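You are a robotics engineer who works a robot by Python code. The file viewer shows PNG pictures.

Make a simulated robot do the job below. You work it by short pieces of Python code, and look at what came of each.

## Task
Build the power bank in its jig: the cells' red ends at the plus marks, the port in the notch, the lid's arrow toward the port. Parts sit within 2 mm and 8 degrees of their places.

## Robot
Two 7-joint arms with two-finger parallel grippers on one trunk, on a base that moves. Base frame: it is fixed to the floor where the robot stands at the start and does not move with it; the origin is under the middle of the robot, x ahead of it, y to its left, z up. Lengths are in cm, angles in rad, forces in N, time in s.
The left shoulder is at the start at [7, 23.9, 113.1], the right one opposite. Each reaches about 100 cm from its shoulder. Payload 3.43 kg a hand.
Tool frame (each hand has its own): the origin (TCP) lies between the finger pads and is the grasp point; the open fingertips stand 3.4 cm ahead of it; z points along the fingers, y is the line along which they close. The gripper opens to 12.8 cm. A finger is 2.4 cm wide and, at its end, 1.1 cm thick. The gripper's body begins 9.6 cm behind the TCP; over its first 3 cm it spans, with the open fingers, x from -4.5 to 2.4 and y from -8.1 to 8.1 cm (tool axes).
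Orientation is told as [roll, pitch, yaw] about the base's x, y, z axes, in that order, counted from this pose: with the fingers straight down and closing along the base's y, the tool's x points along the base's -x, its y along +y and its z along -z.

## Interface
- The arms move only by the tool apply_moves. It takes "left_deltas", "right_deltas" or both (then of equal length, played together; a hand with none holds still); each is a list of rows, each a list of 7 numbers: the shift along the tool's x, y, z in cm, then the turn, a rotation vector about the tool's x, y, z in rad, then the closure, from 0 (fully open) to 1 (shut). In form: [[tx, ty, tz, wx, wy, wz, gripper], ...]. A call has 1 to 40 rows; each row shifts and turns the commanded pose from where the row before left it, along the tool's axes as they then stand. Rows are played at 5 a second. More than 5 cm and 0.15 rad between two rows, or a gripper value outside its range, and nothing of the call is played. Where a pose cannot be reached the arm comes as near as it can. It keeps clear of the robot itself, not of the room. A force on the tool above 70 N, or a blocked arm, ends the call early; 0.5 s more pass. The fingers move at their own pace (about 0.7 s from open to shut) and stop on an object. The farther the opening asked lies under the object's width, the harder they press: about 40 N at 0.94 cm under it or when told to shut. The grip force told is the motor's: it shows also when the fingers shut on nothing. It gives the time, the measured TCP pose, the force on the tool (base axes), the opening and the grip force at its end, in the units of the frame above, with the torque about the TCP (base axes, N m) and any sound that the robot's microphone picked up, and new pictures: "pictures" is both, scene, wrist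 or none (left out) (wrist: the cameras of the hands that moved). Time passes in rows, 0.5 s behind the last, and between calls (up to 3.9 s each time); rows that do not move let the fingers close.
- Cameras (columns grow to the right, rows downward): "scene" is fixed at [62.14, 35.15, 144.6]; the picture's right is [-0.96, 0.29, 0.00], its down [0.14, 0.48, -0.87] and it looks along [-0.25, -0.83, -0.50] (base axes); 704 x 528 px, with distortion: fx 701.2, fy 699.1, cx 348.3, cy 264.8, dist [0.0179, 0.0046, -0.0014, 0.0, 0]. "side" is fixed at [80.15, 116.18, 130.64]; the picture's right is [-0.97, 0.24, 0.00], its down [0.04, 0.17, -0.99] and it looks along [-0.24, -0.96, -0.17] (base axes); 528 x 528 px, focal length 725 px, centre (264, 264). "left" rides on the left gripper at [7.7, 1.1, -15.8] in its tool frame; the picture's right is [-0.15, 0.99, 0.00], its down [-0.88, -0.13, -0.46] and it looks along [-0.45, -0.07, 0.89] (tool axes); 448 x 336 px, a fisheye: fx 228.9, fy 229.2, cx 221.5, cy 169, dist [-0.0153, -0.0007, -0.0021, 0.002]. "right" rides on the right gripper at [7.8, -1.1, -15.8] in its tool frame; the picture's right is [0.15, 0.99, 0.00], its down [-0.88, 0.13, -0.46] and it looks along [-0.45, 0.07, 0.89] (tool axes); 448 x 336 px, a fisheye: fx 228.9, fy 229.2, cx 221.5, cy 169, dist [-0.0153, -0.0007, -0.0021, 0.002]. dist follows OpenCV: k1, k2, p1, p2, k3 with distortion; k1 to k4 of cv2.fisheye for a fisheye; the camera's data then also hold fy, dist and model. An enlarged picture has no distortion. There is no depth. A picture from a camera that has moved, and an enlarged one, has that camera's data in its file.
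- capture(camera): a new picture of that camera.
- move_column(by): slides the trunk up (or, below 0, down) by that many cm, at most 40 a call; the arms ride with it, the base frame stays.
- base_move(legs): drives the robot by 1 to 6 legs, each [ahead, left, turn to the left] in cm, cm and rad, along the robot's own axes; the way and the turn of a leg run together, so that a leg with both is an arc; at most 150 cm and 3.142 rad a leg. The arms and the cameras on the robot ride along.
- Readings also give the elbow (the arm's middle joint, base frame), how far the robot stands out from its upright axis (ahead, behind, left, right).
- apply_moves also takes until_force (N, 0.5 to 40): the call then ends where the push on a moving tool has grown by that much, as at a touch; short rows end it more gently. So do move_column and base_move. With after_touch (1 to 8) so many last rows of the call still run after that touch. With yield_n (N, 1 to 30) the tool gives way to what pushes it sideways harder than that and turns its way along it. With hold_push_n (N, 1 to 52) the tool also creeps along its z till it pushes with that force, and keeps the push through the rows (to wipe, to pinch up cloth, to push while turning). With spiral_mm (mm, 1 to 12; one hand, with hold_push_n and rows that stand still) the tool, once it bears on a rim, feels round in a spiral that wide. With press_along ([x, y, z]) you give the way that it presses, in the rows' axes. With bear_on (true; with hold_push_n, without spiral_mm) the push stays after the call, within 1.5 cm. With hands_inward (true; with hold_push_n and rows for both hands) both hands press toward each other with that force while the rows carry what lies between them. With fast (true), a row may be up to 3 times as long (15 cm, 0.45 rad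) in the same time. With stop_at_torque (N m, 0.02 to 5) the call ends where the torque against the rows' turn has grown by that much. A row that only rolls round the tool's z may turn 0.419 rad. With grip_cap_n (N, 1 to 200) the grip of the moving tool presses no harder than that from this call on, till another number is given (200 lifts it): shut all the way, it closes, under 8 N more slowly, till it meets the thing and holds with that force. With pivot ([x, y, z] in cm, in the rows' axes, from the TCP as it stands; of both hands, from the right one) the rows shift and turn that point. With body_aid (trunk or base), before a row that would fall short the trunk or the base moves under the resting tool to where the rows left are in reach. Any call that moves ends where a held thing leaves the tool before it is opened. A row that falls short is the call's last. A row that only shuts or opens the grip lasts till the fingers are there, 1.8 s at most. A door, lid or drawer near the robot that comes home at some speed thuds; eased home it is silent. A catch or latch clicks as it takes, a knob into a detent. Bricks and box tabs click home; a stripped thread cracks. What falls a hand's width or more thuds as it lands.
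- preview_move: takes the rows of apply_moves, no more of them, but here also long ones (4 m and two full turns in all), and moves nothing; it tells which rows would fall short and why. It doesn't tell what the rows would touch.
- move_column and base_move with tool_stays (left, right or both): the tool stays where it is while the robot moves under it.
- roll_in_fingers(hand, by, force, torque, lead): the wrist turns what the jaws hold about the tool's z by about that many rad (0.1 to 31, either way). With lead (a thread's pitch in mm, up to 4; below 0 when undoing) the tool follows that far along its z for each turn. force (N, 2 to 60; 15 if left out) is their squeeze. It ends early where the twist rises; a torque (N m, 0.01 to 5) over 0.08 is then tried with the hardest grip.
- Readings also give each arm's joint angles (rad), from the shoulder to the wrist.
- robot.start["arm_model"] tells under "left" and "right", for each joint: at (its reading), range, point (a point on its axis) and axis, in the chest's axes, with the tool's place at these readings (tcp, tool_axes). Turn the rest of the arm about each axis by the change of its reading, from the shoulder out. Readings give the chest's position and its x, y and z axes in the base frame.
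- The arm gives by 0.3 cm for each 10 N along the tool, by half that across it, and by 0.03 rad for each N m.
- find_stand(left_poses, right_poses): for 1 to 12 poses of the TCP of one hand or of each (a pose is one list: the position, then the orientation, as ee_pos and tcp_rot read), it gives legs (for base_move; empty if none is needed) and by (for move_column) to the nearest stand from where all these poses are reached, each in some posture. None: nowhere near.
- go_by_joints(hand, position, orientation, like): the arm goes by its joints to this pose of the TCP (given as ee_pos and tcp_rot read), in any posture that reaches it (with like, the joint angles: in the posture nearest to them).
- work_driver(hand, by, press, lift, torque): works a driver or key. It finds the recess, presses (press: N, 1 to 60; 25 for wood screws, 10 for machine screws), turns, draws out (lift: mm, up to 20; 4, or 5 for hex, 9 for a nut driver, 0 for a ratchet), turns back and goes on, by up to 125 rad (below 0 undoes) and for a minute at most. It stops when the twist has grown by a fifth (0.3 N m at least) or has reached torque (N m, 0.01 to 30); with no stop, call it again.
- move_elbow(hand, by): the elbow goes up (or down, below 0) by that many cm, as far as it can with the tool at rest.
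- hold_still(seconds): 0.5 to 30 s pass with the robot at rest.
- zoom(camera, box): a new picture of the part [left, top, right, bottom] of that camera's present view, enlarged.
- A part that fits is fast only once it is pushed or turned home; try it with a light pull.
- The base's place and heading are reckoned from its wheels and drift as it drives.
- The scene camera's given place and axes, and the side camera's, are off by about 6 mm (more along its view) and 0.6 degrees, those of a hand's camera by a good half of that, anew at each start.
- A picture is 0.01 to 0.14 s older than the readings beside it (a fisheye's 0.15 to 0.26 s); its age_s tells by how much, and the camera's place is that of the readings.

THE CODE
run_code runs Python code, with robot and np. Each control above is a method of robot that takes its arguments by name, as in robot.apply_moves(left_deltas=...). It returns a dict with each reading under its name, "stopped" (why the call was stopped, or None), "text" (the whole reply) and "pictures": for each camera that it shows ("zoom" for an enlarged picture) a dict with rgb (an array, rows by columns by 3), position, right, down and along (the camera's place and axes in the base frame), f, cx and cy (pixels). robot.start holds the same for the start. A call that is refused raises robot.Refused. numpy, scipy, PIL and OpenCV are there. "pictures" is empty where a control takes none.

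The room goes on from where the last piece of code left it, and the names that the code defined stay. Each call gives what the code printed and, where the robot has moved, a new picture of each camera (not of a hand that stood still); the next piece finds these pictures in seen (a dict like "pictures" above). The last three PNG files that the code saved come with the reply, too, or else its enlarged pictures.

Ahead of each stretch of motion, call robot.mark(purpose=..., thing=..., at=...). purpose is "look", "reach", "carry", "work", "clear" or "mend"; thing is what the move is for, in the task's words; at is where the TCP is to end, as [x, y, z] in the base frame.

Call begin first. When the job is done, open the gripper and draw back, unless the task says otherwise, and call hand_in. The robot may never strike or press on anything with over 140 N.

Request:
begin()

```text
The code runs in /workdir/runs/start0.
time: 0.0
left_ee_pos: [57.67, -2.88, 119.58]
left_tcp_rot: [0.001, 0.001, 0.002]
left_force: [0.1, -1.2, 0.0]
left_ft_torque: [0.01, 0.0, -0.02]
left_gripper_width: 12.81
left_grip_force: 0.2
left_joint angles: [2.197, 0.148, -1.709, 1.339, -0.962, 1.677, -1.962]
left_elbow: [41.75, 26.93, 138.28]
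right_ee_pos: [21.3, -66.89, 116.35]
right_tcp_rot: [0.001, 0.001, -0.001]
right_force: [0.4, 0.0, 0.1]
right_ft_torque: [0.01, -0.05, 0.04]
right_gripper_width: 12.81
right_grip_force: 0.1
right_joint angles: [2.171, 0.281, 1.162, 1.826, 0.965, 1.613, 0.902]
right_elbow: [39.63, -38.46, 136.83]
trunk travel left (down, up): [-61.1, 32.9]
robot x, y, heading: [-0.02, -0.26, -0.0]
stands out: [62.7, 29.9, 34.3, 75.0]
chest position: [0.3, -0.13, 113.07]
chest axes: [[1.0, 0.0, -0.0037], [0.0, 1.0, 0.0016], [0.0037, -0.0016, 1.0]]
at 0 s; pictures: scene, right, left, side
```

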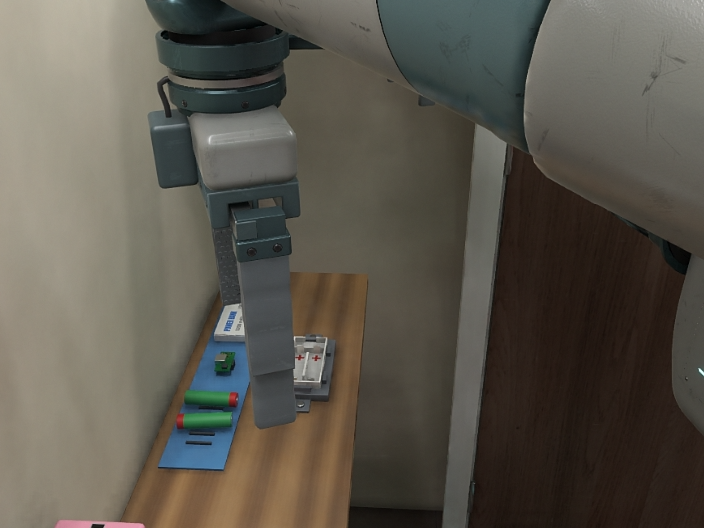

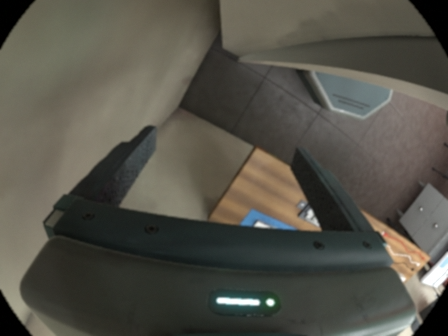

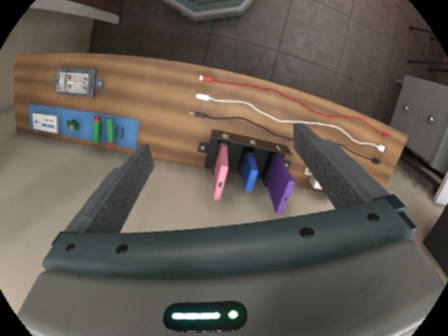

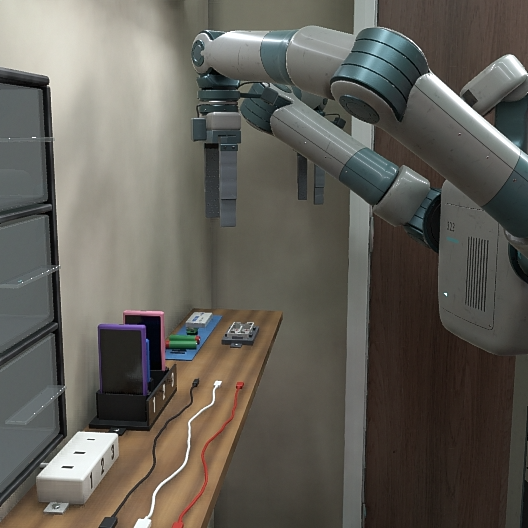

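```python
from PIL import Image
import json
print(robot.start.keys())
for k,p in robot.start['pictures'].items():
    print(k, {a:b for a,b in p.items() if a!='rgb'})
print(robot.start['arm_model'])
z1=robot.zoom(camera='scene', box=[150,290,350,490])
z2=robot.zoom(camera='side', box=[155,290,275,380])
z3=robot.zoom(camera='left', box=[15,55,155,160])
for i,z in enumerate([z1,z2,z3]):
    p=z['pictures']['zoom']; print(z['text']); print({a:b for a,b in p.items() if a!='rgb'}, p['rgb'].shape)
```

```text
dict_keys(['stopped', 'text', 'time', 'left_ee_pos', 'left_tcp_rot', 'left_force', 'left_ft_torque', 'left_gripper_width', 'left_grip_force', 'left_joint angles', 'left_elbow', 'right_ee_pos', 'right_tcp_rot', 'right_force', 'right_ft_torque', 'right_gripper_width', 'right_grip_force', 'right_joint angles', 'right_elbow', 'trunk travel left (down, up)', 'robot x, y, heading', 'stands out', 'chest position', 'chest axes', 'pictures', 'arm_model'])
scene {'position': array([ 62.14,  35.15, 144.6 ]), 'right': array([-0.9582,  0.286 ,  0.    ]), 'down': array([ 0.1428,  0.4785, -0.8664]), 'along': array([-0.2478, -0.8302, -0.4993]), 'f': 701.2, 'cx': 348.3, 'cy': 264.8, 'fy': 699.1, 'dist': array([ 0.0179,  0.0046, -0.0014,  0.    ,  0.    ]), 'model': 'radial', 'age_s': 0.082}
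right {'position': array([ 13.71, -68.07, 132.28]), 'right': array([-0.146 ,  0.9893,  0.0019]), 'down': array([0.8806, 0.1291, 0.456 ]), 'along': array([ 0.4509,  0.0683, -0.89  ]), 'f': 228.9, 'cx': 221.5, 'cy': 169.0, 'fy': 229.2, 'dist': array([-0.0153, -0.0007, -0.0021,  0.002 ]), 'model': 'fisheye', 'age_s': 0.234}
left {'position': array([ 49.89,  -1.64, 135.34]), 'right': array([ 0.1436,  0.9897, -0.0025]), 'down': array([ 0.8811, -0.1267,  0.4555]), 'along': array([ 0.4504, -0.0677, -0.8902]), 'f': 228.9, 'cx': 221.5, 'cy': 169.0, 'fy': 229.2, 'dist': array([-0.0153, -0.0007, -0.0021,  0.002 ]), 'model': 'fisheye', 'age_s': 0.191}
side {'position': array([ 80.15, 116.18, 130.64]), 'right': array([-0.9702,  0.2422,  0.    ]), 'down': array([ 0.0413,  0.1655, -0.9853]), 'along': array([-0.2387, -0.956 , -0.1706]), 'f': 725.3, 'cx': 264.0, 'cy': 264.0, 'age_s': 0.082}
{'left': {'at': [2.19754, 0.14888, -1.70955, 1.33779, -0.9622, 1.67761, -1.96175], 'range': [[-1.15192, 2.96706], [-0.40143, 2.56563], [-2.56563, 2.56563], [0.03491, 2.51327], [-2.86234, 2.86234], [-2.00713, 2.00713], [-3.00197, 3.00197]], 'point': [[6.58, 16.51, 0.03], [6.58, 24.12, 0.02], [16.85, 26.04, 7.51], [41.46, 27.32, 24.91], [47.93, 18.64, 27.98], [56.61, -2.39, 30.53], [56.64, -2.4, 25.03]], 'axis': [[0.0, -1.0, 0.0016], [-0.5895, 0.0013, 0.8078], [-0.7988, -0.1492, -0.5827], [0.5673, 0.1354, -0.8123], [-0.3791, 0.9186, -0.1116], [0.9241, 0.382, 0.0052], [-0.0068, 0.0026, 1.0]], 'slides': [False, False, False, False, False, False, False], 'tcp': [56.76, -2.45, 6.93], 'tool_axes': [[-1.0, -0.001, -0.0068], [-0.001, 1.0, -0.0026], [0.0068, -0.0026, -1.0]]}, 'right': {'at': [2.17067, 0.2803, 1.16309, 1.82631, 0.96447, 1.61303, 0.90164], 'range': [[-1.15192, 2.96706], [-0.40143, 2.56563], [-2.56563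, 2.56563], [0.03491, 2.51327], [-2.86234, 2.86234], [-2.00713, 2.00713], [-3.00197, 3.00197]], 'point': [[6.58, -16.15, 0.09], [6.58, -23.76, 0.1], [16.75, -27.31, 7.11], [39.06, -38.46, 24.08], [34.52, -48.49, 26.39], [20.33, -66.43, 27.3], [20.37, -66.44, 21.8]], 'axis': [[0.0, -1.0, 0.0016], [0.5676, -0.0013, -0.8233], [0.7912, -0.2758, 0.5459], [0.4307, -0.3824, -0.8175], [-0.62, -0.7836, 0.0398], [0.7843, -0.6203, 0.0064], [0.0064, -0.0021, -1.0]], 'slides': [False, False, False, False, False, False, False], 'tcp': [20.48, -66.48, 3.7], 'tool_axes': [[-1.0, 0.0, -0.0064], [0.0, 1.0, -0.0021], [0.0064, -0.0021, -1.0]]}}
2.62 times; it has an f, cx and cy of its own
{'position': array([ 62.14,  35.15, 144.6 ]), 'right': array([-0.9582,  0.286 ,  0.    ]), 'down': array([ 0.1428,  0.4785, -0.8664]), 'along': array([-0.2478, -0.8302, -0.4993]), 'f': 1835.1, 'cx': 608.8, 'cy': -66.2, 'age_s': 0.082} (525, 704, 3)
4.40 times; it has an f, cx and cy of its own
{'position': array([ 80.15, 116.18, 130.64]), 'right': array([-0.9702,  0.2422,  0.    ]), 'down': array([ 0.0413,  0.1655, -0.9853]), 'along': array([-0.2387, -0.956 , -0.1706]), 'f': 3191.5, 'cx': 479.6, 'cy': -48.4, 'age_s': 0.082} (528, 528, 3)
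1.60 times; it has an f, cx and cy of its own
{'position': array([ 49.89,  -1.64, 135.34]), 'right': array([ 0.1436,  0.9897, -0.0025]), 'down': array([ 0.8811, -0.1267,  0.4555]), 'along': array([ 0.4504, -0.0677, -0.8902]), 'f': 366.6, 'cx': 557.7, 'cy': 384.9, 'age_s': 0.191} (448, 448, 3)
at 0 s; pictures: 002_zoom.png, 003_zoom.png, 004_zoom.png
```

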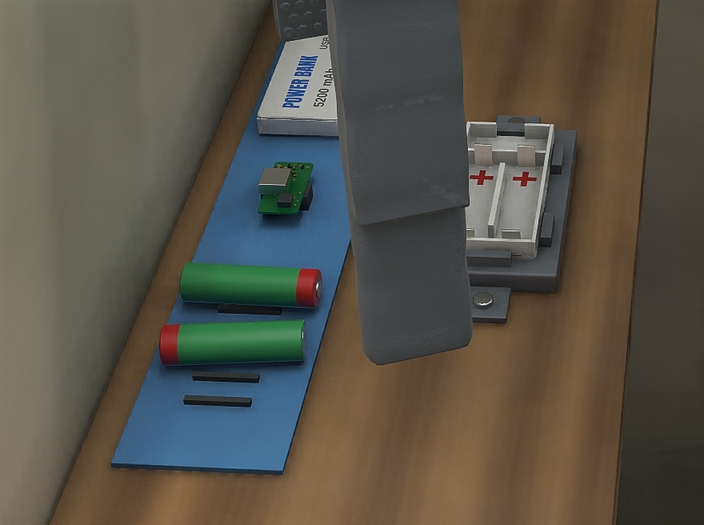

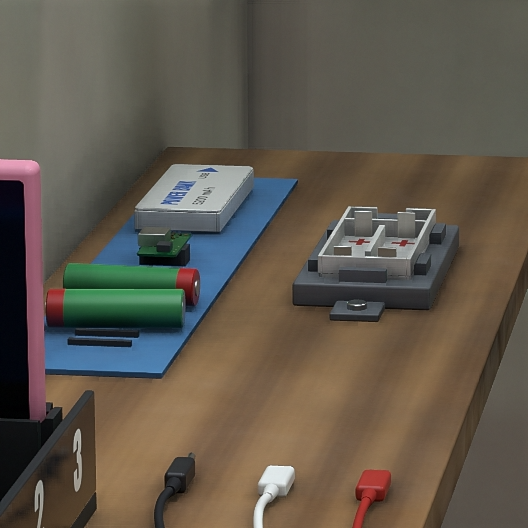

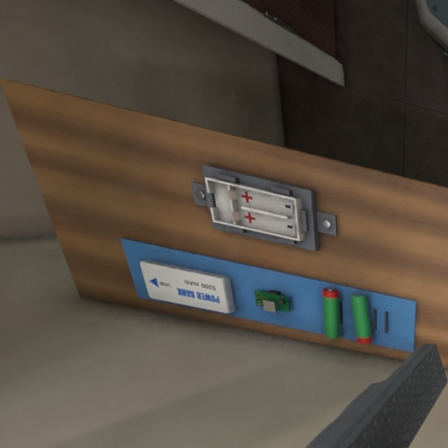

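```python
def Z(cam, box, name=None):
    z=robot.zoom(camera=cam, box=box); p=z['pictures']['zoom']
    print(z['text'].split('\n')[0], {a:b for a,b in p.items() if a in('f','cx','cy')}, p['rgb'].shape)
    return p
def show(p, name, scale=2, box=None):
    im=Image.fromarray(p['rgb'] if isinstance(p,dict) else p)
    if box: im=im.crop(box)
    im=im.resize((int(im.width*scale),int(im.height*scale)),Image.LANCZOS); im.save(name)
zA=Z('scene',[195,335,255,385])
zB=Z('side',[215,310,265,355])
zC=Z('scene',[280,320,360,420])
show(zA,'a.png',1.5); show(zB,'b.png',2); show(zC,'c.png',1.5)
```

```text
10.46 times; it has an f, cx and cy of its own {'f': 7334.6, 'cx': 1641.0, 'cy': -736.5} (525, 704, 3)
10.56 times; it has an f, cx and cy of its own {'f': 7659.5, 'cx': 517.4, 'cy': -459.4} (528, 528, 3)
5.23 times; it has an f, cx and cy of its own {'f': 3667.3, 'cx': 499.8, 'cy': -289.6} (525, 704, 3)
at 0 s; pictures: a.png, b.png, c.png
```

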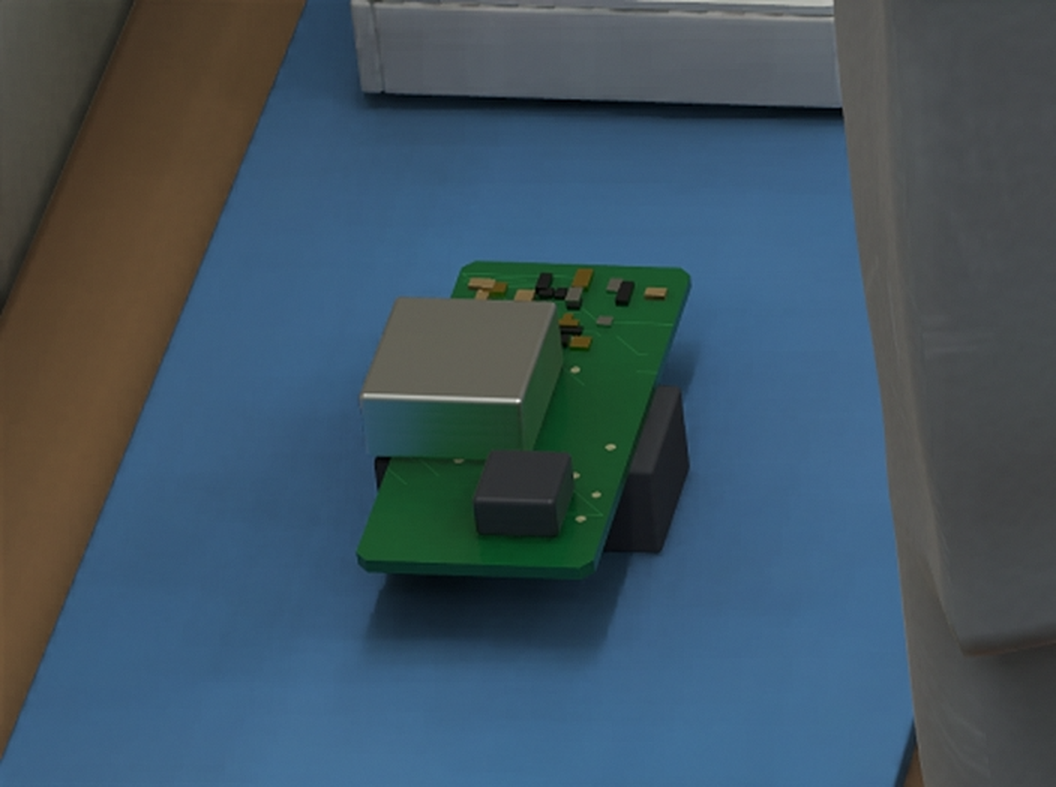

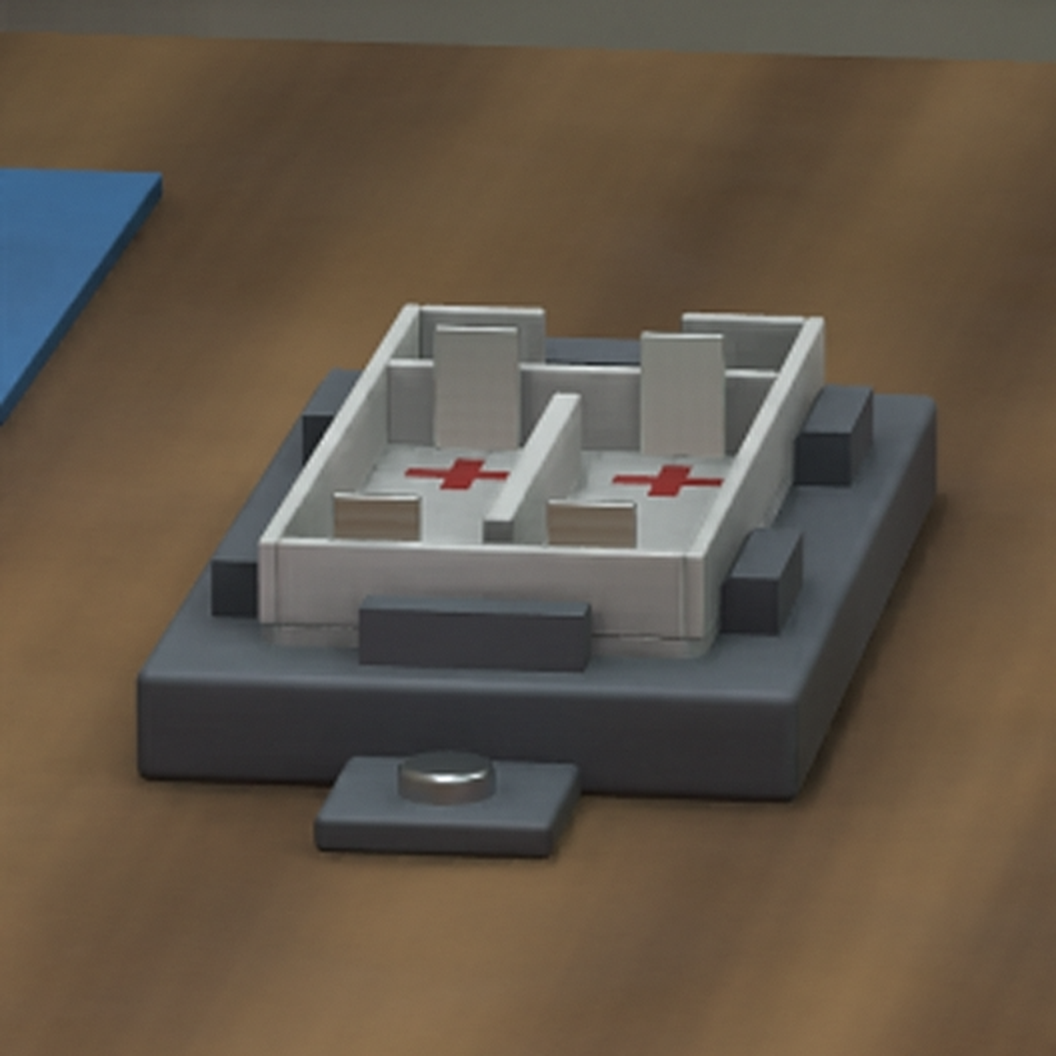

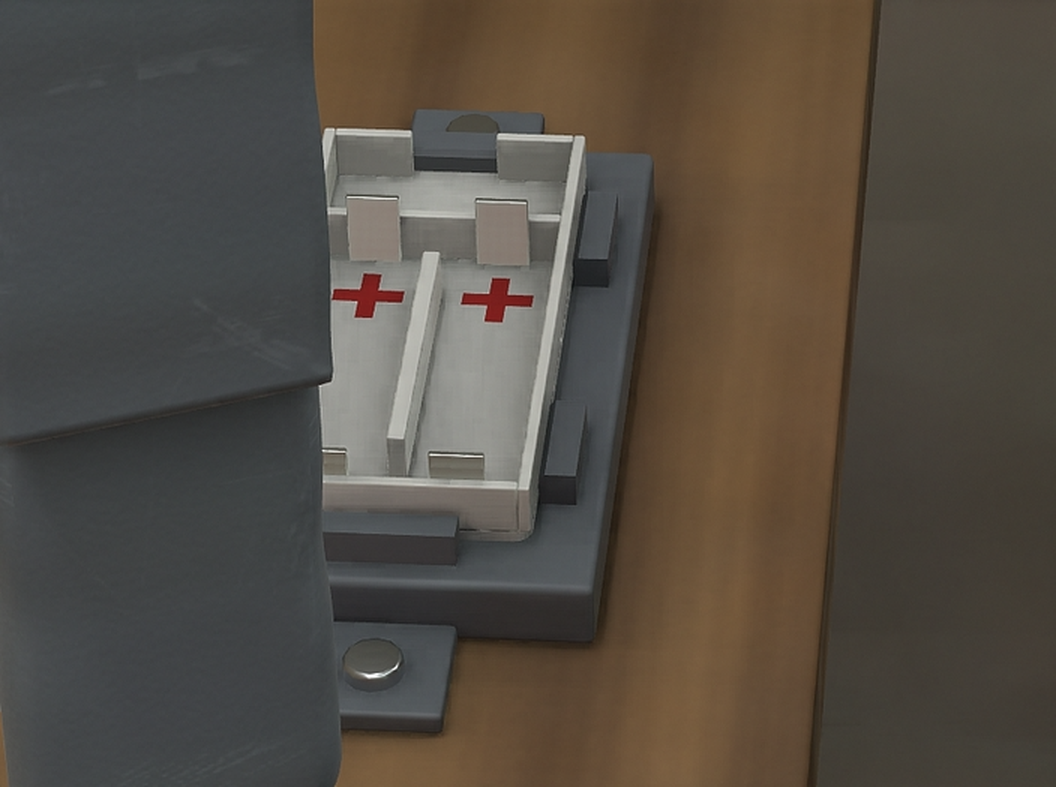

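```python
zD=Z('left',[48,58,108,105])
zE=Z('left',[55,105,125,150])
zF=Z('side',[160,305,220,355])
show(zD,'a.png',2); show(zE,'b.png',2); show(zF,'c.png',2)
```

```text
3.71 times; it has an f, cx and cy of its own {'f': 849.3, 'cx': 924.2, 'cy': 653.2} (448, 448, 3)
4.03 times; it has an f, cx and cy of its own {'f': 923.0, 'cx': 864.4, 'cy': 430.8} (448, 448, 3)
8.80 times; it has an f, cx and cy of its own {'f': 6382.9, 'cx': 915.2, 'cy': -316.8} (528, 528, 3)
at 0 s; pictures: a.png, b.png, c.png
```

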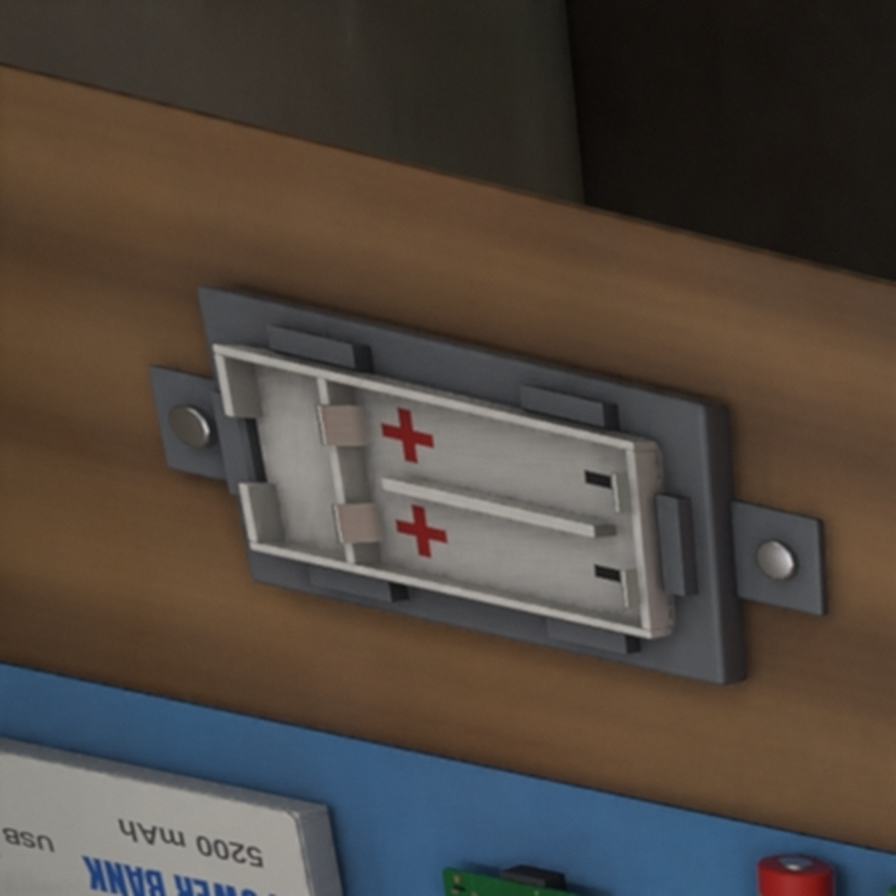

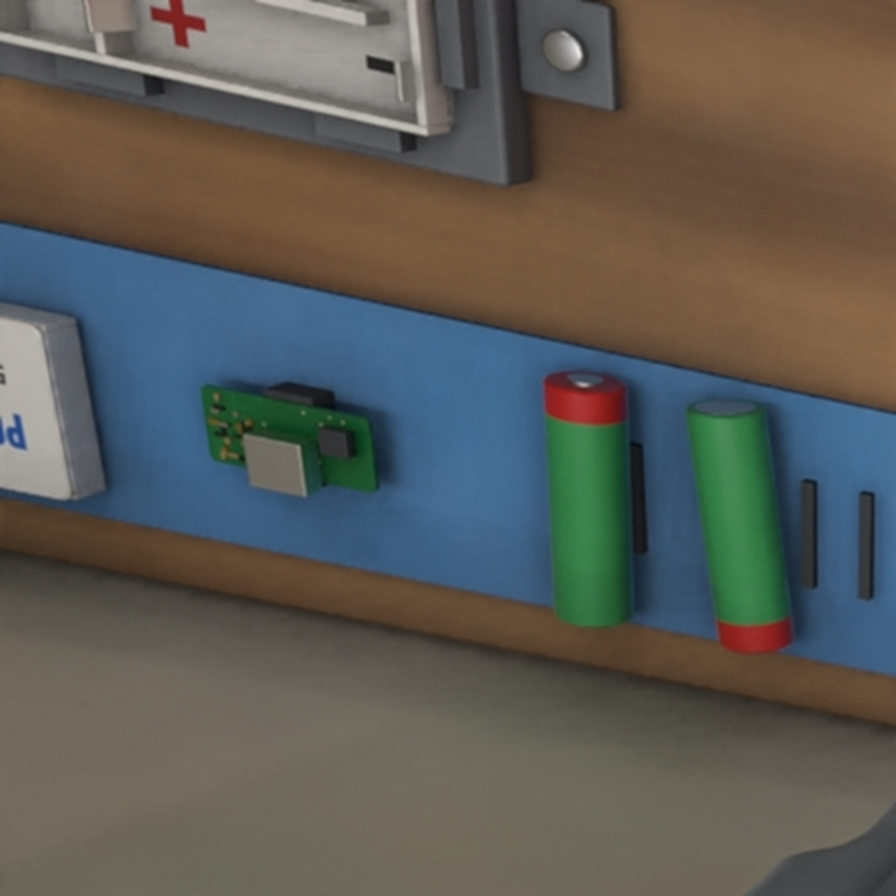

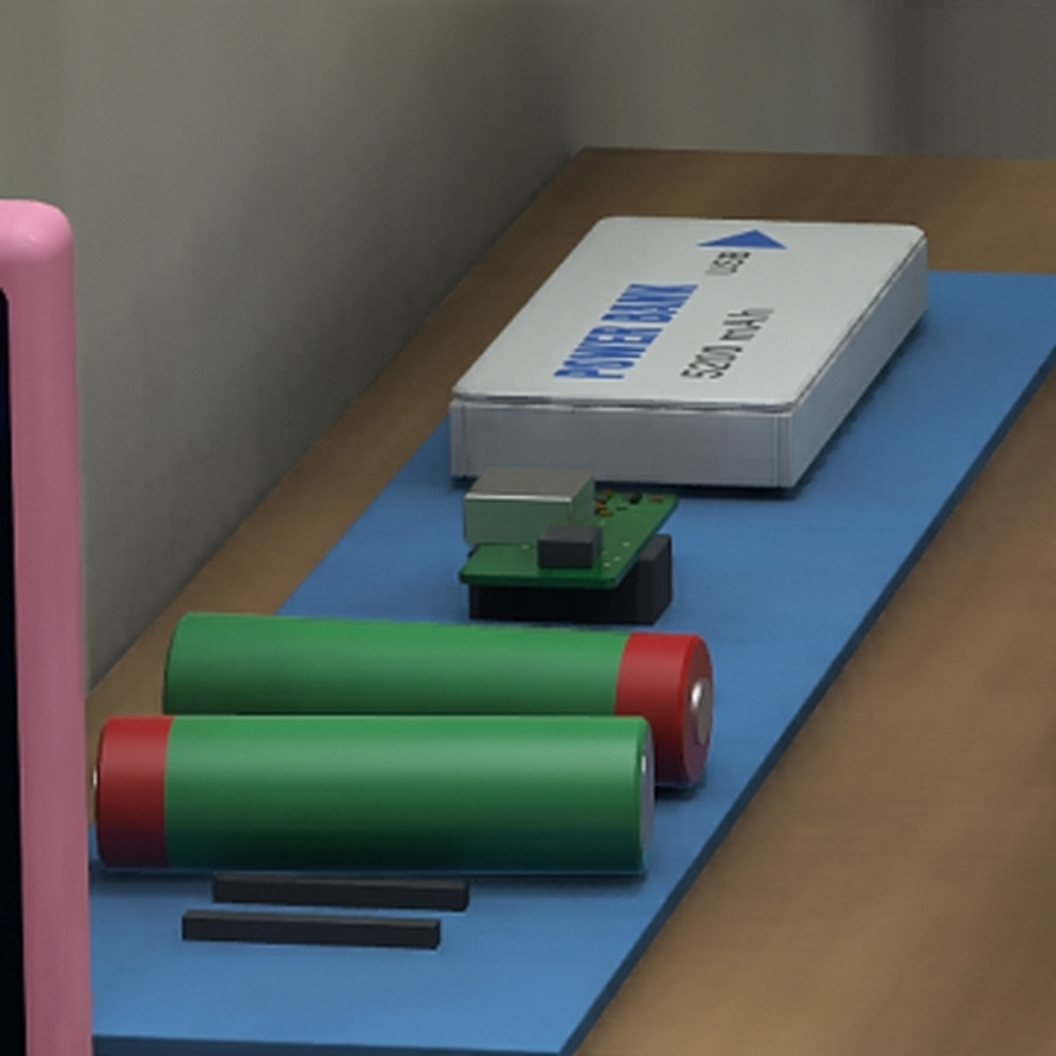

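```python
def ray(p,u,v):
    d=p['right']*(u-p['cx'])/p['f']+p['down']*(v-p['cy'])/p.get('fy',p['f'])+p['along']
    return np.array(p['position'],float), d/np.linalg.norm(d)
def tri(obs):
    A=np.zeros((3,3)); b=np.zeros(3); rs=[]
    for p,u,v in obs:
        o,d=ray(p,u,v); M=np.eye(3)-np.outer(d,d); A+=M; b+=M@o; rs.append((o,M))
    X=np.linalg.solve(A,b)
    return X.round(2), [round(float(np.linalg.norm(M@(X-o))),2) for o,M in rs]
def onz(p,u,v,z):
    o,d=ray(p,u,v); return o+d*(z-o[2])/d[2]
def proj(p,X):
    d=np.array(X,float)-p['position']
    return np.stack([p['cx']+p['f']*(d@p['right'])/(d@p['along']), p['cy']+p.get('fy',p['f'])*(d@p['down'])/(d@p['along'])],-1)
np.set_printoptions(suppress=True,precision=3,linewidth=150)
B=lambda u,v:(zB,u/2,v/2); C=lambda u,v:(zC,u/1.5,v/1.5); D=lambda u,v:(zD,u/2,v/2)
A_=lambda u,v:(zA,u/1.5,v/1.5); E=lambda u,v:(zE,u/2,v/2); F=lambda u,v:(zF,u/2,v/2)
print('far +x',tri([B(407,305),C(325,128),D(248,549)]))
print('far -x',tri([B(824,318),C(585,136),D(213,345)]))
print('near -x',tri([B(704,553),C(531,486),D(640,440)]))
print('near +x',tri([B(260,541),D(652,638)]))
print('plus +x',tri([B(461,474),C(368,296),D(421,531)]))
print('plus -x',tri([B(669,481),C(497,300),D(407,435)]))
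print('screw',tri([B(447,764),C(373,657),D(773,560)]))
print('jig near -x bottom',tri([B(797,799),C(593,642)]))
print('jig near -x top',tri([B(797,698),C(595,590),D(707,404)]))
print('port top near +x',tri([A_(361,397),F(464,494),E(306,497)]))
print('port top near -x',tri([A_(521,401),F(571,498),E(301,445)]))
print('port top far +x',tri([A_(396,298),F(488,467),E(250,485)]))
print('port top far -x',tri([A_(556,302),F(592,470),E(243,433)]))
print('board near +x',tri([A_(355,561),F(457,576),E(377,492)]))
print('board near -x',tri([A_(593,567),F(616,581),E(371,418)]))
print('board far -x',tri([A_(692,268),F(680,495),E(201,383)]))
```

```text
far +x (array([ 47.12, -41.45,  89.1 ]), [0.69, 0.46, 0.54])
far -x (array([ 42.92, -39.68,  89.21]), [0.66, 0.39, 0.54])
near -x (array([ 46.25, -30.69,  89.24]), [0.68, 0.29, 0.52])
near +x (array([ 50.54, -32.75,  89.16]), [0.57, 0.57])
plus +x (array([ 47.3 , -37.67,  88.24]), [0.71, 0.43, 0.53])
plus -x (array([ 45.24, -36.86,  88.27]), [0.68, 0.39, 0.54])
screw (array([ 49.15, -29.64,  87.46]), [0.7, 0.39, 0.48])
jig near -x bottom (array([ 46.05, -28.62,  87.39]), [0.39, 0.39])
jig near -x top (array([ 45.6 , -29.43,  88.03]), [0.67, 0.32, 0.48])
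port top near +x (array([ 58.25, -39.97,  88.62]), [0.56, 0.81, 0.46])
port top near -x (array([ 56.97, -39.43,  88.66]), [0.52, 0.8, 0.47])
port top far +x (array([ 57.77, -41.25,  88.62]), [0.55, 0.81, 0.48])
port top far -x (array([ 56.49, -40.74,  88.65]), [0.53, 0.82, 0.5])
board near +x (array([ 58.52, -38.66,  87.92]), [0.54, 0.82, 0.47])
board near -x (array([ 56.65, -37.86,  87.99]), [0.49, 0.78, 0.46])
board far -x (array([ 55.23, -41.69,  88.01]), [0.5, 0.8, 0.5])
at 0 s; pictures: none, as the robot has not moved
```

```python
zG=Z('scene',[200,230,320,440])
zH=Z('side',[180,100,350,240])
zI=Z('right',[60,100,390,260])
show(zG,'a.png',1.5); show(zH,'b.png',2); show(zI,'c.png',2)
```

```text
2.49 times; it has an f, cx and cy of its own {'f': 1747.7, 'cx': 571.8, 'cy': 86.9} (525, 704, 3)
3.11 times; it has an f, cx and cy of its own {'f': 2252.8, 'cx': 260.9, 'cy': 556.0} (528, 528, 3)
1.02 times; it has an f, cx and cy of its own {'f': 232.7, 'cx': 216.4, 'cy': 207.1} (448, 448, 3)
at 0 s; pictures: a.png, b.png, c.png
```

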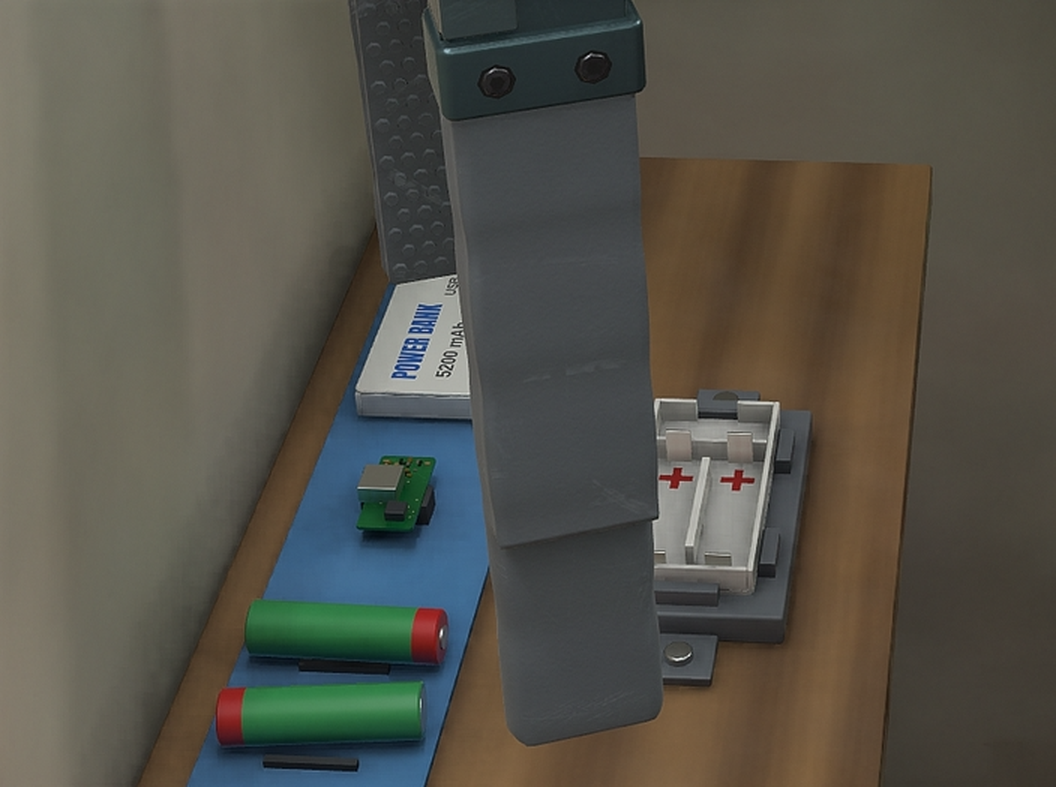

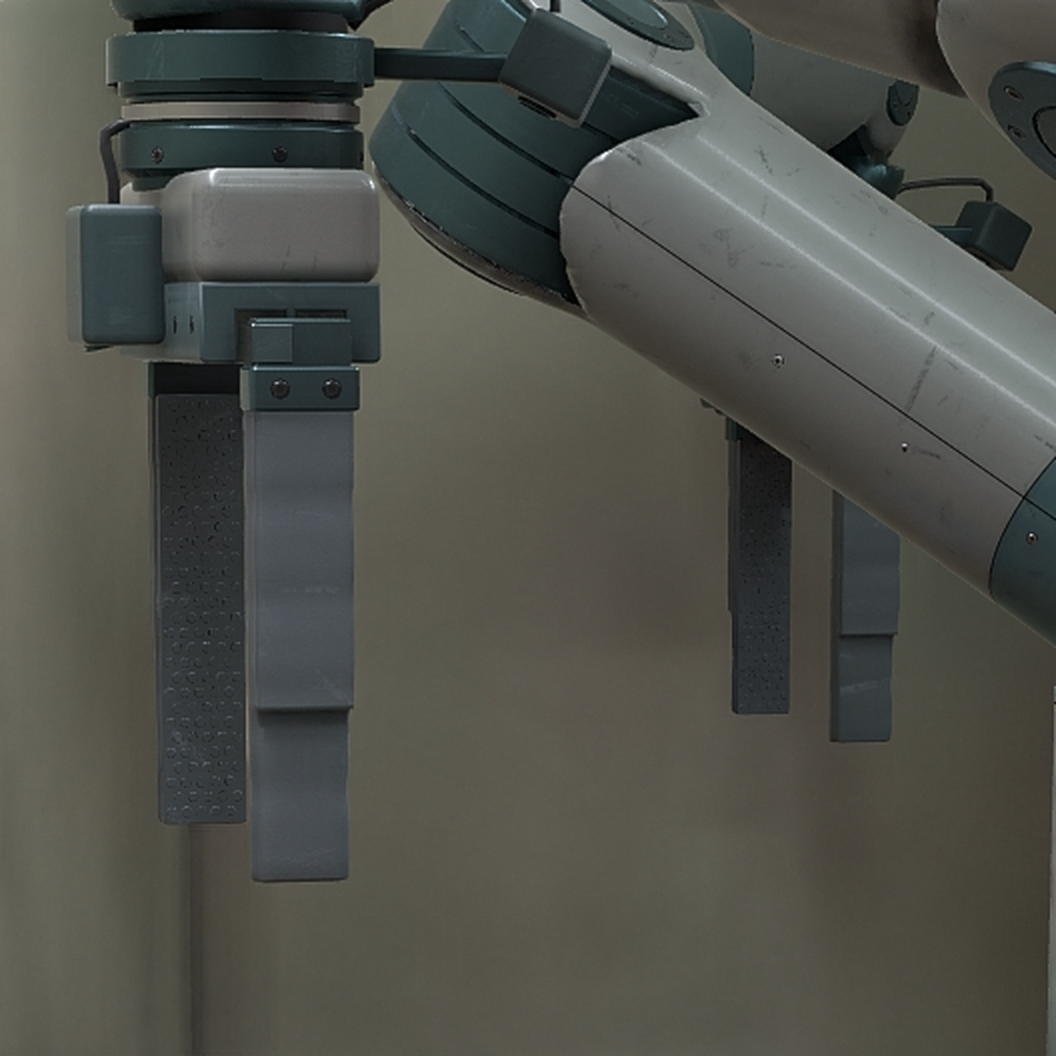

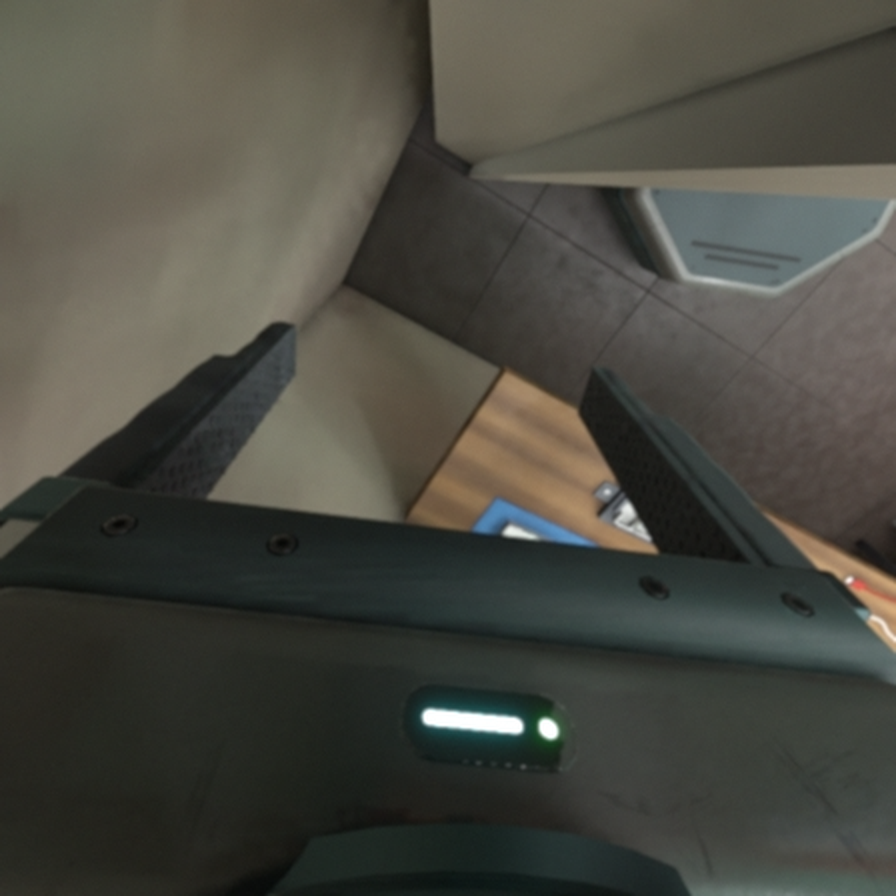

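```python
zJ=Z('left',[52,66,78,96])
zK=Z('left',[72,68,100,98])
zL=Z('left',[26,106,66,140])
show(zJ,'a.png',2); show(zK,'b.png',2); show(zL,'c.png',2)
```

```text
7.30 times; it has an f, cx and cy of its own {'f': 1671.3, 'cx': 1722.0, 'cy': 1069.7} (448, 448, 3)
7.30 times; it has an f, cx and cy of its own {'f': 1671.3, 'cx': 1445.0, 'cy': 1000.8} (448, 448, 3)
4.88 times; it has an f, cx and cy of its own {'f': 1116.6, 'cx': 1365.7, 'cy': 529.2} (448, 448, 3)
at 0 s; pictures: a.png, b.png, c.png
```

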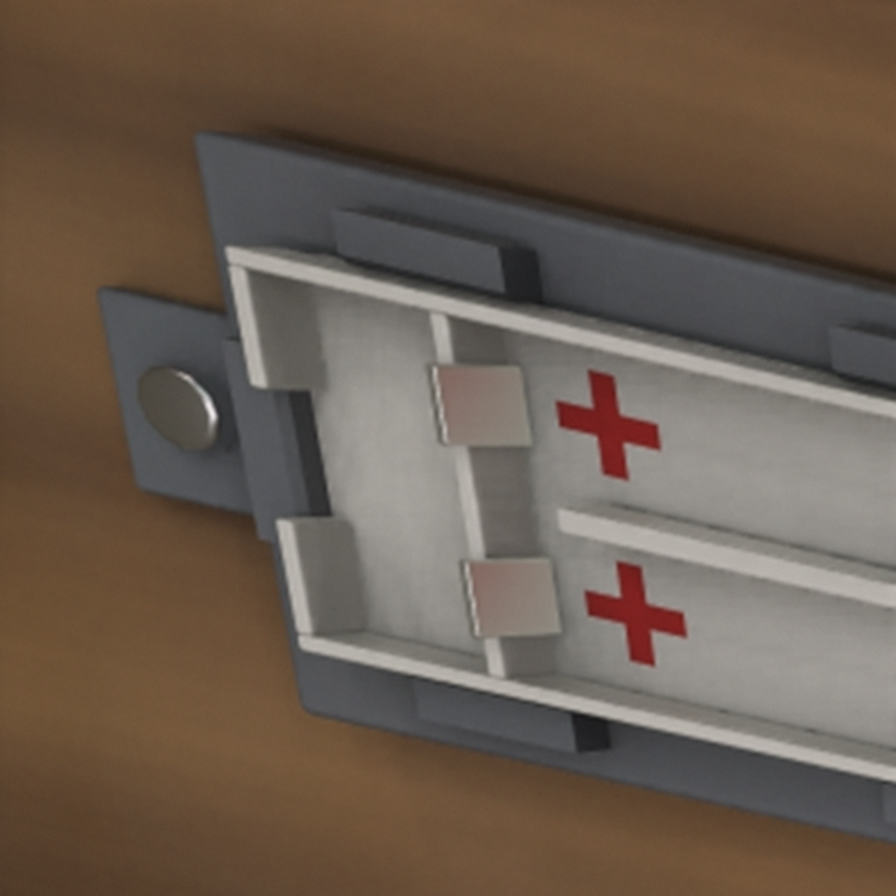

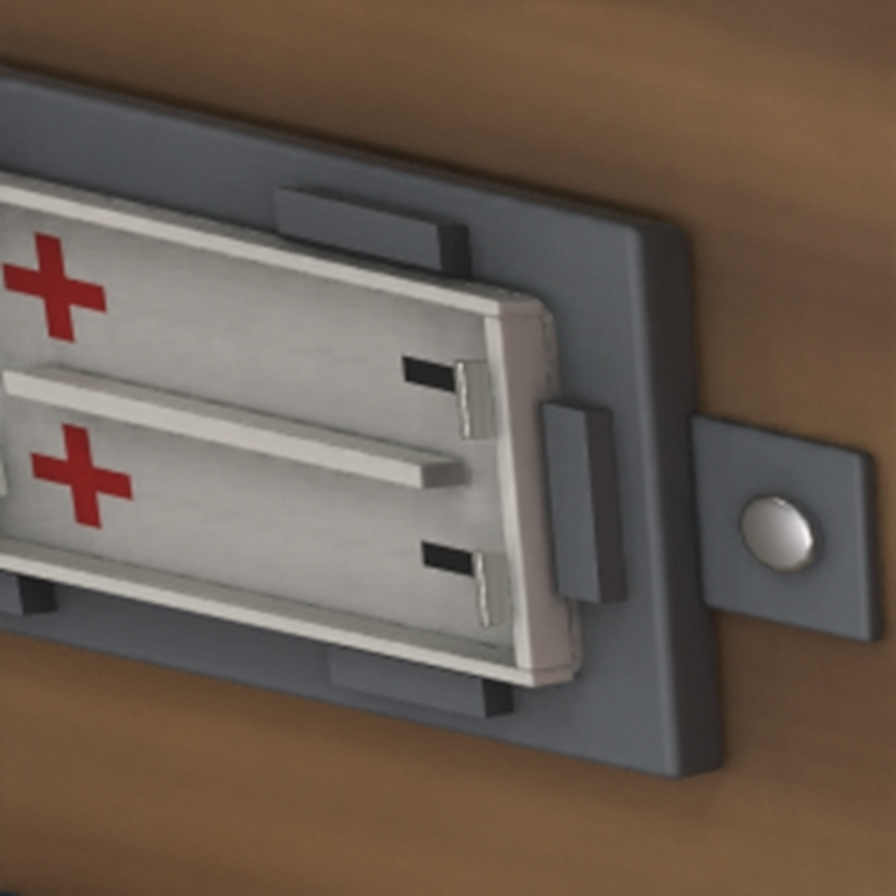

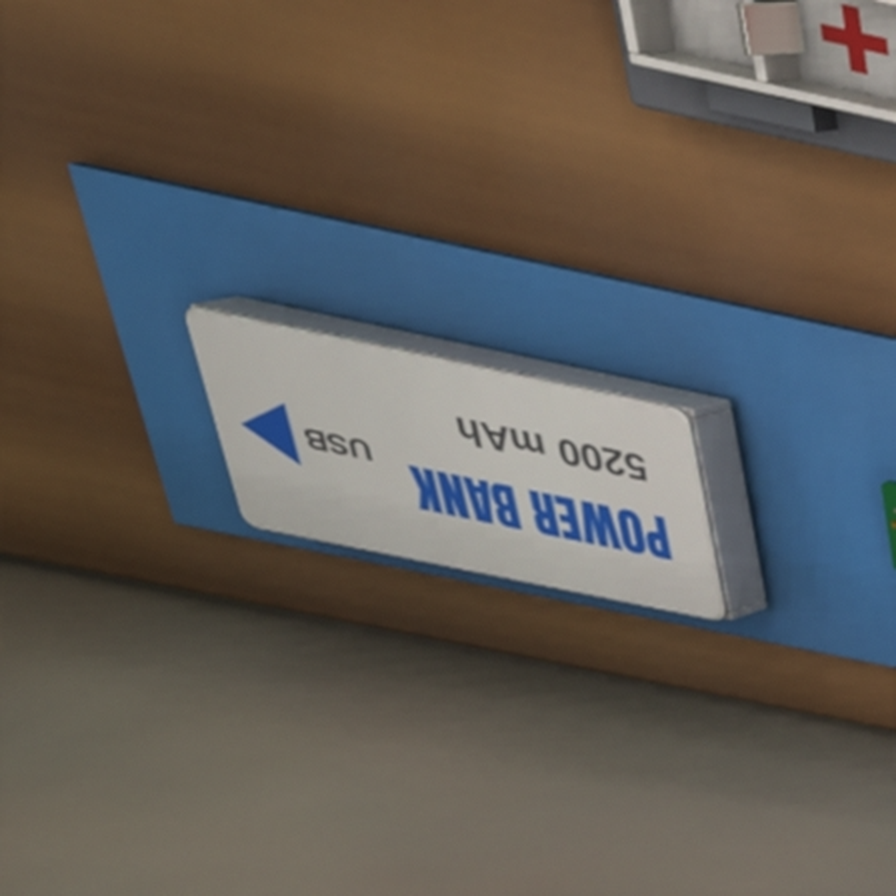

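```python
from scipy.optimize import least_squares
from scipy.spatial.transform import Rotation as Rot
R0=np.array([[-1,0,0],[0,1,0],[0,0,-1.]])
def Rtool(rpy): return Rot.from_euler('xyz',rpy).as_matrix()@R0
st=robot.start
def tag(p,cam,r=None):
    p['cam']=cam
    if cam in('left','right'):
        p['Rt']=Rtool(r[cam+'_tcp_rot']); p['pt']=np.array(r[cam+'_ee_pos'],float)
    else: p['Rt']=np.eye(3)
    return p
for p in (zA,zC,zG): tag(p,'scene')
for p in (zB,zF,zH): tag(p,'side')
for p in (zD,zE,zJ,zK,zL): tag(p,'left',st)
tag(zI,'right',st)
z1p=tag(z1['pictures']['zoom'],'scene'); z2p=tag(z2['pictures']['zoom'],'side'); z3p=tag(z3['pictures']['zoom'],'left',st)
def V(p,s): return lambda u,v:(p,(u+.5)/s-.5,(v+.5)/s-.5)
A_,B,C,D,E,F,G,H,I_,J,K,L=V(zA,1.5),V(zB,2),V(zC,1.5),V(zD,2),V(zE,2),V(zF,2),V(zG,1.5),V(zH,2),V(zI,2),V(zJ,2),V(zK,2),V(zL,2)
OBS={
'sh_far_w':[B(407,305),C(325,128),J(299,644)],
'sh_far_r':[B(824,318),C(585,136),J(225,247)],
'sh_near_r':[B(704,553),C(531,486),K(497,303)],
'sh_near_w':[B(260,541),K(534,686)],
'plus_w':[B(461,474),C(368,296),J(636,615)],
'plus_r':[B(669,481),C(497,300),J(609,426)],
'screw_n':[B(447,764),C(373,657),K(775,532)],
'jig_near_r':[B(797,698),C(595,590),K(640,226)],
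'jig_near_w':[B(137,675),K(676,777)],
'jig_far_r':[B(937,396),C(653,155),J(195,130)],
'notch_r':[B(683,314),C(498,134),J(251,387)],
'notch_w':[B(545,309),C(412,131),J(276,519)],
'pr_top_r':[B(724,333),C(528,199),J(430,364)],
'pr_top_w':[B(642,331),C(476,198),J(443,445)],
'pw_top_r':[B(518,326),C(399,196),J(463,560)],
'pw_top_w':[B(436,324),C(347,195),J(475,636)],
'pr_bot_r':[B(725,457),C(529,265),J(521,367)],
'pr_bot_w':[B(642,454),C(477,264),J(532,445)],
'pw_bot_r':[B(520,449),C(401,261),J(552,558)],
'pw_bot_w':[B(437,446),C(349,260),J(563,633)],
'mr_top_r':[B(636,501),C(484,453),K(458,362)],
'mr_top_w':[B(549,499),C(429,452),K(466,437)],
'mw_top_r':[B(421,494),C(347,449),K(478,552)],
'mw_top_w':[B(334,492),K(486,625)],
'rib_far':[B(569,395),C(432,253),J(559,520)],
'rib_near':[B(499,521),C(396,438),K(422,473)],
'port1':[A_(361,397),F(464,494),E(306,497)],
'port2':[A_(521,401),F(571,498),E(301,445)],
'port3':[A_(396,298),F(488,467),E(250,485)],
'port4':[A_(556,302),F(592,470),E(243,433)],
'bd_near_w':[A_(355,561),F(457,576),E(377,492)],
'bd_near_r':[A_(593,567),F(616,581),E(371,418)],
'bd_far_r':[A_(692,268),F(680,495),E(201,383)],
'tab_far_r':[G(932,167),I_(505,368),(z3p,1,81)],
'tab_far_w':[F(584,148),I_(406,519),(z3p,78,296)],
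'mat_near_r':[(z1p,283,470),(z2p,161,374),(z3p,416,301)],
'mat_near_w':[(z1p,111,463),(z3p,414,351)],
'mat_far_r':[(z2p,297,179),L(70,163),I_(498,497)],
'lid_nw_bot':[A_(361,92),F(452,477),L(767,607)],
'lid_nr_bot':[F(793,488),L(733,398)],
'arrow_tip':[F(754,229),L(243,425)],
'arrow_w':[F(696,245),L(301,466)],
'arrow_r':[F(789,249),L(286,403)],
'c1_plus':[F(703,712),G(443,637),E(584,379)],
'c2_minus':[F(647,795),G(422,709),E(724,408)],
}
CAMS=['scene','side','left','right']
PRI={'scene':(0.45,0.007),'side':(0.45,0.007),'left':(0.25,0.004),'right':(0.25,0.004)}
cal={c:np.zeros(6) for c in CAMS}
def corr(p,c=None):
    c=(cal if c is None else c)[p['cam']]; Rt=p['Rt']
    dR=Rot.from_rotvec(Rt@c[3:]).as_matrix()
    q=dict(p); q['position']=p['position']+Rt@c[:3]
    for k in('right','down','along'): q[k]=dR@p[k]
    return q
def BA():
    names=list(OBS); X0=np.array([tri(OBS[n])[0] for n in names])
    def res(x):
        c={k:x[6*i:6*i+6] for i,k in enumerate(CAMS)}; X=x[24:].reshape(-1,3); r=[]; cache={}
        for k in CAMS: r+=list(c[k][:3]/PRI[k][0])+list(c[k][3:]/PRI[k][1])
        for n,P in zip(names,X):
            for p,u,v in OBS[n]:
                if id(p) not in cache: cache[id(p)]=corr(p,c)
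                r+=list((proj(cache[id(p)],P)-[u,v])/1.0)
        return np.array(r)
    s=least_squares(res,np.r_[np.zeros(24),X0.ravel()],loss='soft_l1',f_scale=2)
    for i,k in enumerate(CAMS): cal[k]=s.x[6*i:6*i+6]; print(k,cal[k][:3],np.degrees(cal[k][3:]))
    print('rms',np.sqrt(np.mean(s.fun[24:]**2)),np.abs(s.fun[24:]).max())
    return dict(zip(names,s.x[24:].reshape(-1,3)))
P=BA()
cen=(P['sh_far_w']+P['sh_far_r']+P['sh_near_r']+P['sh_near_w'])/4
uu=(P['sh_far_w']+P['sh_far_r']-P['sh_near_r']-P['sh_near_w']); uu[2]=0; uu/=np.linalg.norm(uu); ww=np.cross([0,0,1],uu)
print(cen,uu,ww,np.degrees(np.arctan2(ww[1],ww[0])))
for n,X in P.items(): print(n.ljust(12),X,np.array([(X-cen)@uu,(X-cen)@ww,X[2]-cen[2]]))
```

```text
scene [-0.077  0.906  0.579] [-0.222 -0.446 -0.389]
side [-0.481 -0.389 -0.15 ] [ 0.234  0.094 -0.237]
left [-0.144  0.042  0.131] [-0.165  0.11   0.029]
right [-0.017 -0.134 -0.022] [ 0.101 -0.021  0.096]
rms 0.3958251496071448 1.78763788532018
[ 46.175 -36.266  88.661] [-0.356 -0.934  0.   ] [ 0.934 -0.356  0.   ] -20.860683046048763
sh_far_w     [ 46.586 -41.568  88.645] [ 4.808  2.272 -0.017]
sh_far_r     [ 42.345 -39.937  88.656] [ 4.794 -2.272 -0.005]
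sh_near_r    [ 45.749 -30.971  88.689] [-4.795 -2.284  0.027]
sh_near_w    [ 50.021 -32.587  88.656] [-4.807  2.284 -0.005]
plus_w       [ 46.803 -37.79   87.775] [ 1.2    1.13  -0.887]
plus_r       [ 44.729 -37.003  87.774] [ 1.204 -1.089 -0.887]
screw_n      [ 48.703 -29.64   87.044] [-7.091  0.004 -1.618]
jig_near_r   [ 45.106 -29.542  87.523] [-5.903 -3.393 -1.138]
jig_near_w   [ 51.402 -32.004  87.497] [-5.844  3.367 -1.164]
jig_far_r    [ 40.957 -40.487  87.56 ] [ 5.802 -3.373 -1.101]
notch_r      [ 43.778 -40.485  88.648] [ 4.796 -0.737 -0.014]
notch_w      [ 45.187 -41.01   88.658] [ 4.784  0.766 -0.004]
pr_top_r     [ 43.94  -37.796  89.139] [ 2.226 -1.544  0.477]
pr_top_w     [ 44.77  -38.118  89.129] [ 2.231 -0.654  0.467]
pw_top_r     [ 46.008 -38.564  89.144] [2.206 0.663 0.482]
pw_top_w     [ 46.834 -38.891  89.131] [2.218 1.551 0.469]
pr_bot_r     [ 43.957 -37.738  87.796] [ 2.165 -1.548 -0.866]
pr_bot_w     [ 44.79  -38.063  87.792] [ 2.173 -0.654 -0.87 ]
pw_bot_r     [ 46.029 -38.481  87.821] [ 2.122  0.652 -0.84 ]
pw_bot_w     [ 46.866 -38.8    87.821] [ 2.122  1.549 -0.841]
mr_top_r     [ 46.349 -31.474  89.134] [-4.54  -1.544  0.473]
mr_top_w     [ 47.173 -31.786  89.122] [-4.541 -0.663  0.461]
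mw_top_r     [ 48.42  -32.233  89.14 ] [-4.567  0.662  0.478]
mw_top_w     [ 49.252 -32.547  89.132] [-4.571  1.551  0.47 ]
rib_far      [ 45.704 -37.517  88.636] [ 1.337  0.005 -0.025]
rib_near     [ 47.459 -32.873  88.623] [-3.628 -0.008 -0.038]
port1        [ 57.804 -39.892  88.355] [-0.752 12.158 -0.307]
port2        [ 56.526 -39.413  88.359] [-0.745 10.793 -0.303]
port3        [ 57.328 -41.195  88.34 ] [ 0.634 12.177 -0.322]
port4        [ 56.042 -40.716  88.345] [ 0.645 10.805 -0.316]
bd_near_w    [ 58.094 -38.605  87.655] [-2.058 11.971 -1.007]
bd_near_r    [ 56.214 -37.88   87.679] [-2.066  9.956 -0.982]
bd_far_r     [ 54.775 -41.726  87.683] [ 2.04   9.981 -0.978]
tab_far_r    [ 30.528 -57.994  86.263] [25.875 -6.884 -2.398]
tab_far_w    [ 52.25  -66.312  86.361] [25.914 16.376 -2.301]
mat_near_r   [ 59.345 -22.079  86.571] [-17.947   7.255  -2.091]
mat_near_w   [ 66.286 -24.61   86.647] [-18.054  14.642  -2.015]
mat_far_r    [ 46.575 -55.526  86.712] [17.856  7.232 -1.95 ]
lid_nw_bot   [ 57.087 -46.344  86.863] [ 5.532 13.786 -1.798]
lid_nr_bot   [ 52.819 -44.631  86.884] [ 5.451  9.188 -1.777]
arrow_tip    [ 51.78  -53.872  88.092] [14.456 11.507 -0.57 ]
arrow_w      [ 52.704 -53.211  88.082] [13.509 12.135 -0.58 ]
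arrow_r      [ 51.492 -52.726  88.07 ] [13.488 10.83  -0.592]
c1_plus      [ 56.079 -32.018  87.596] [-7.496  7.742 -1.065]
c2_minus     [ 57.281 -28.781  87.57 ] [-10.949   7.712  -1.091]
at 0 s; pictures: none, as the robot has not moved
```

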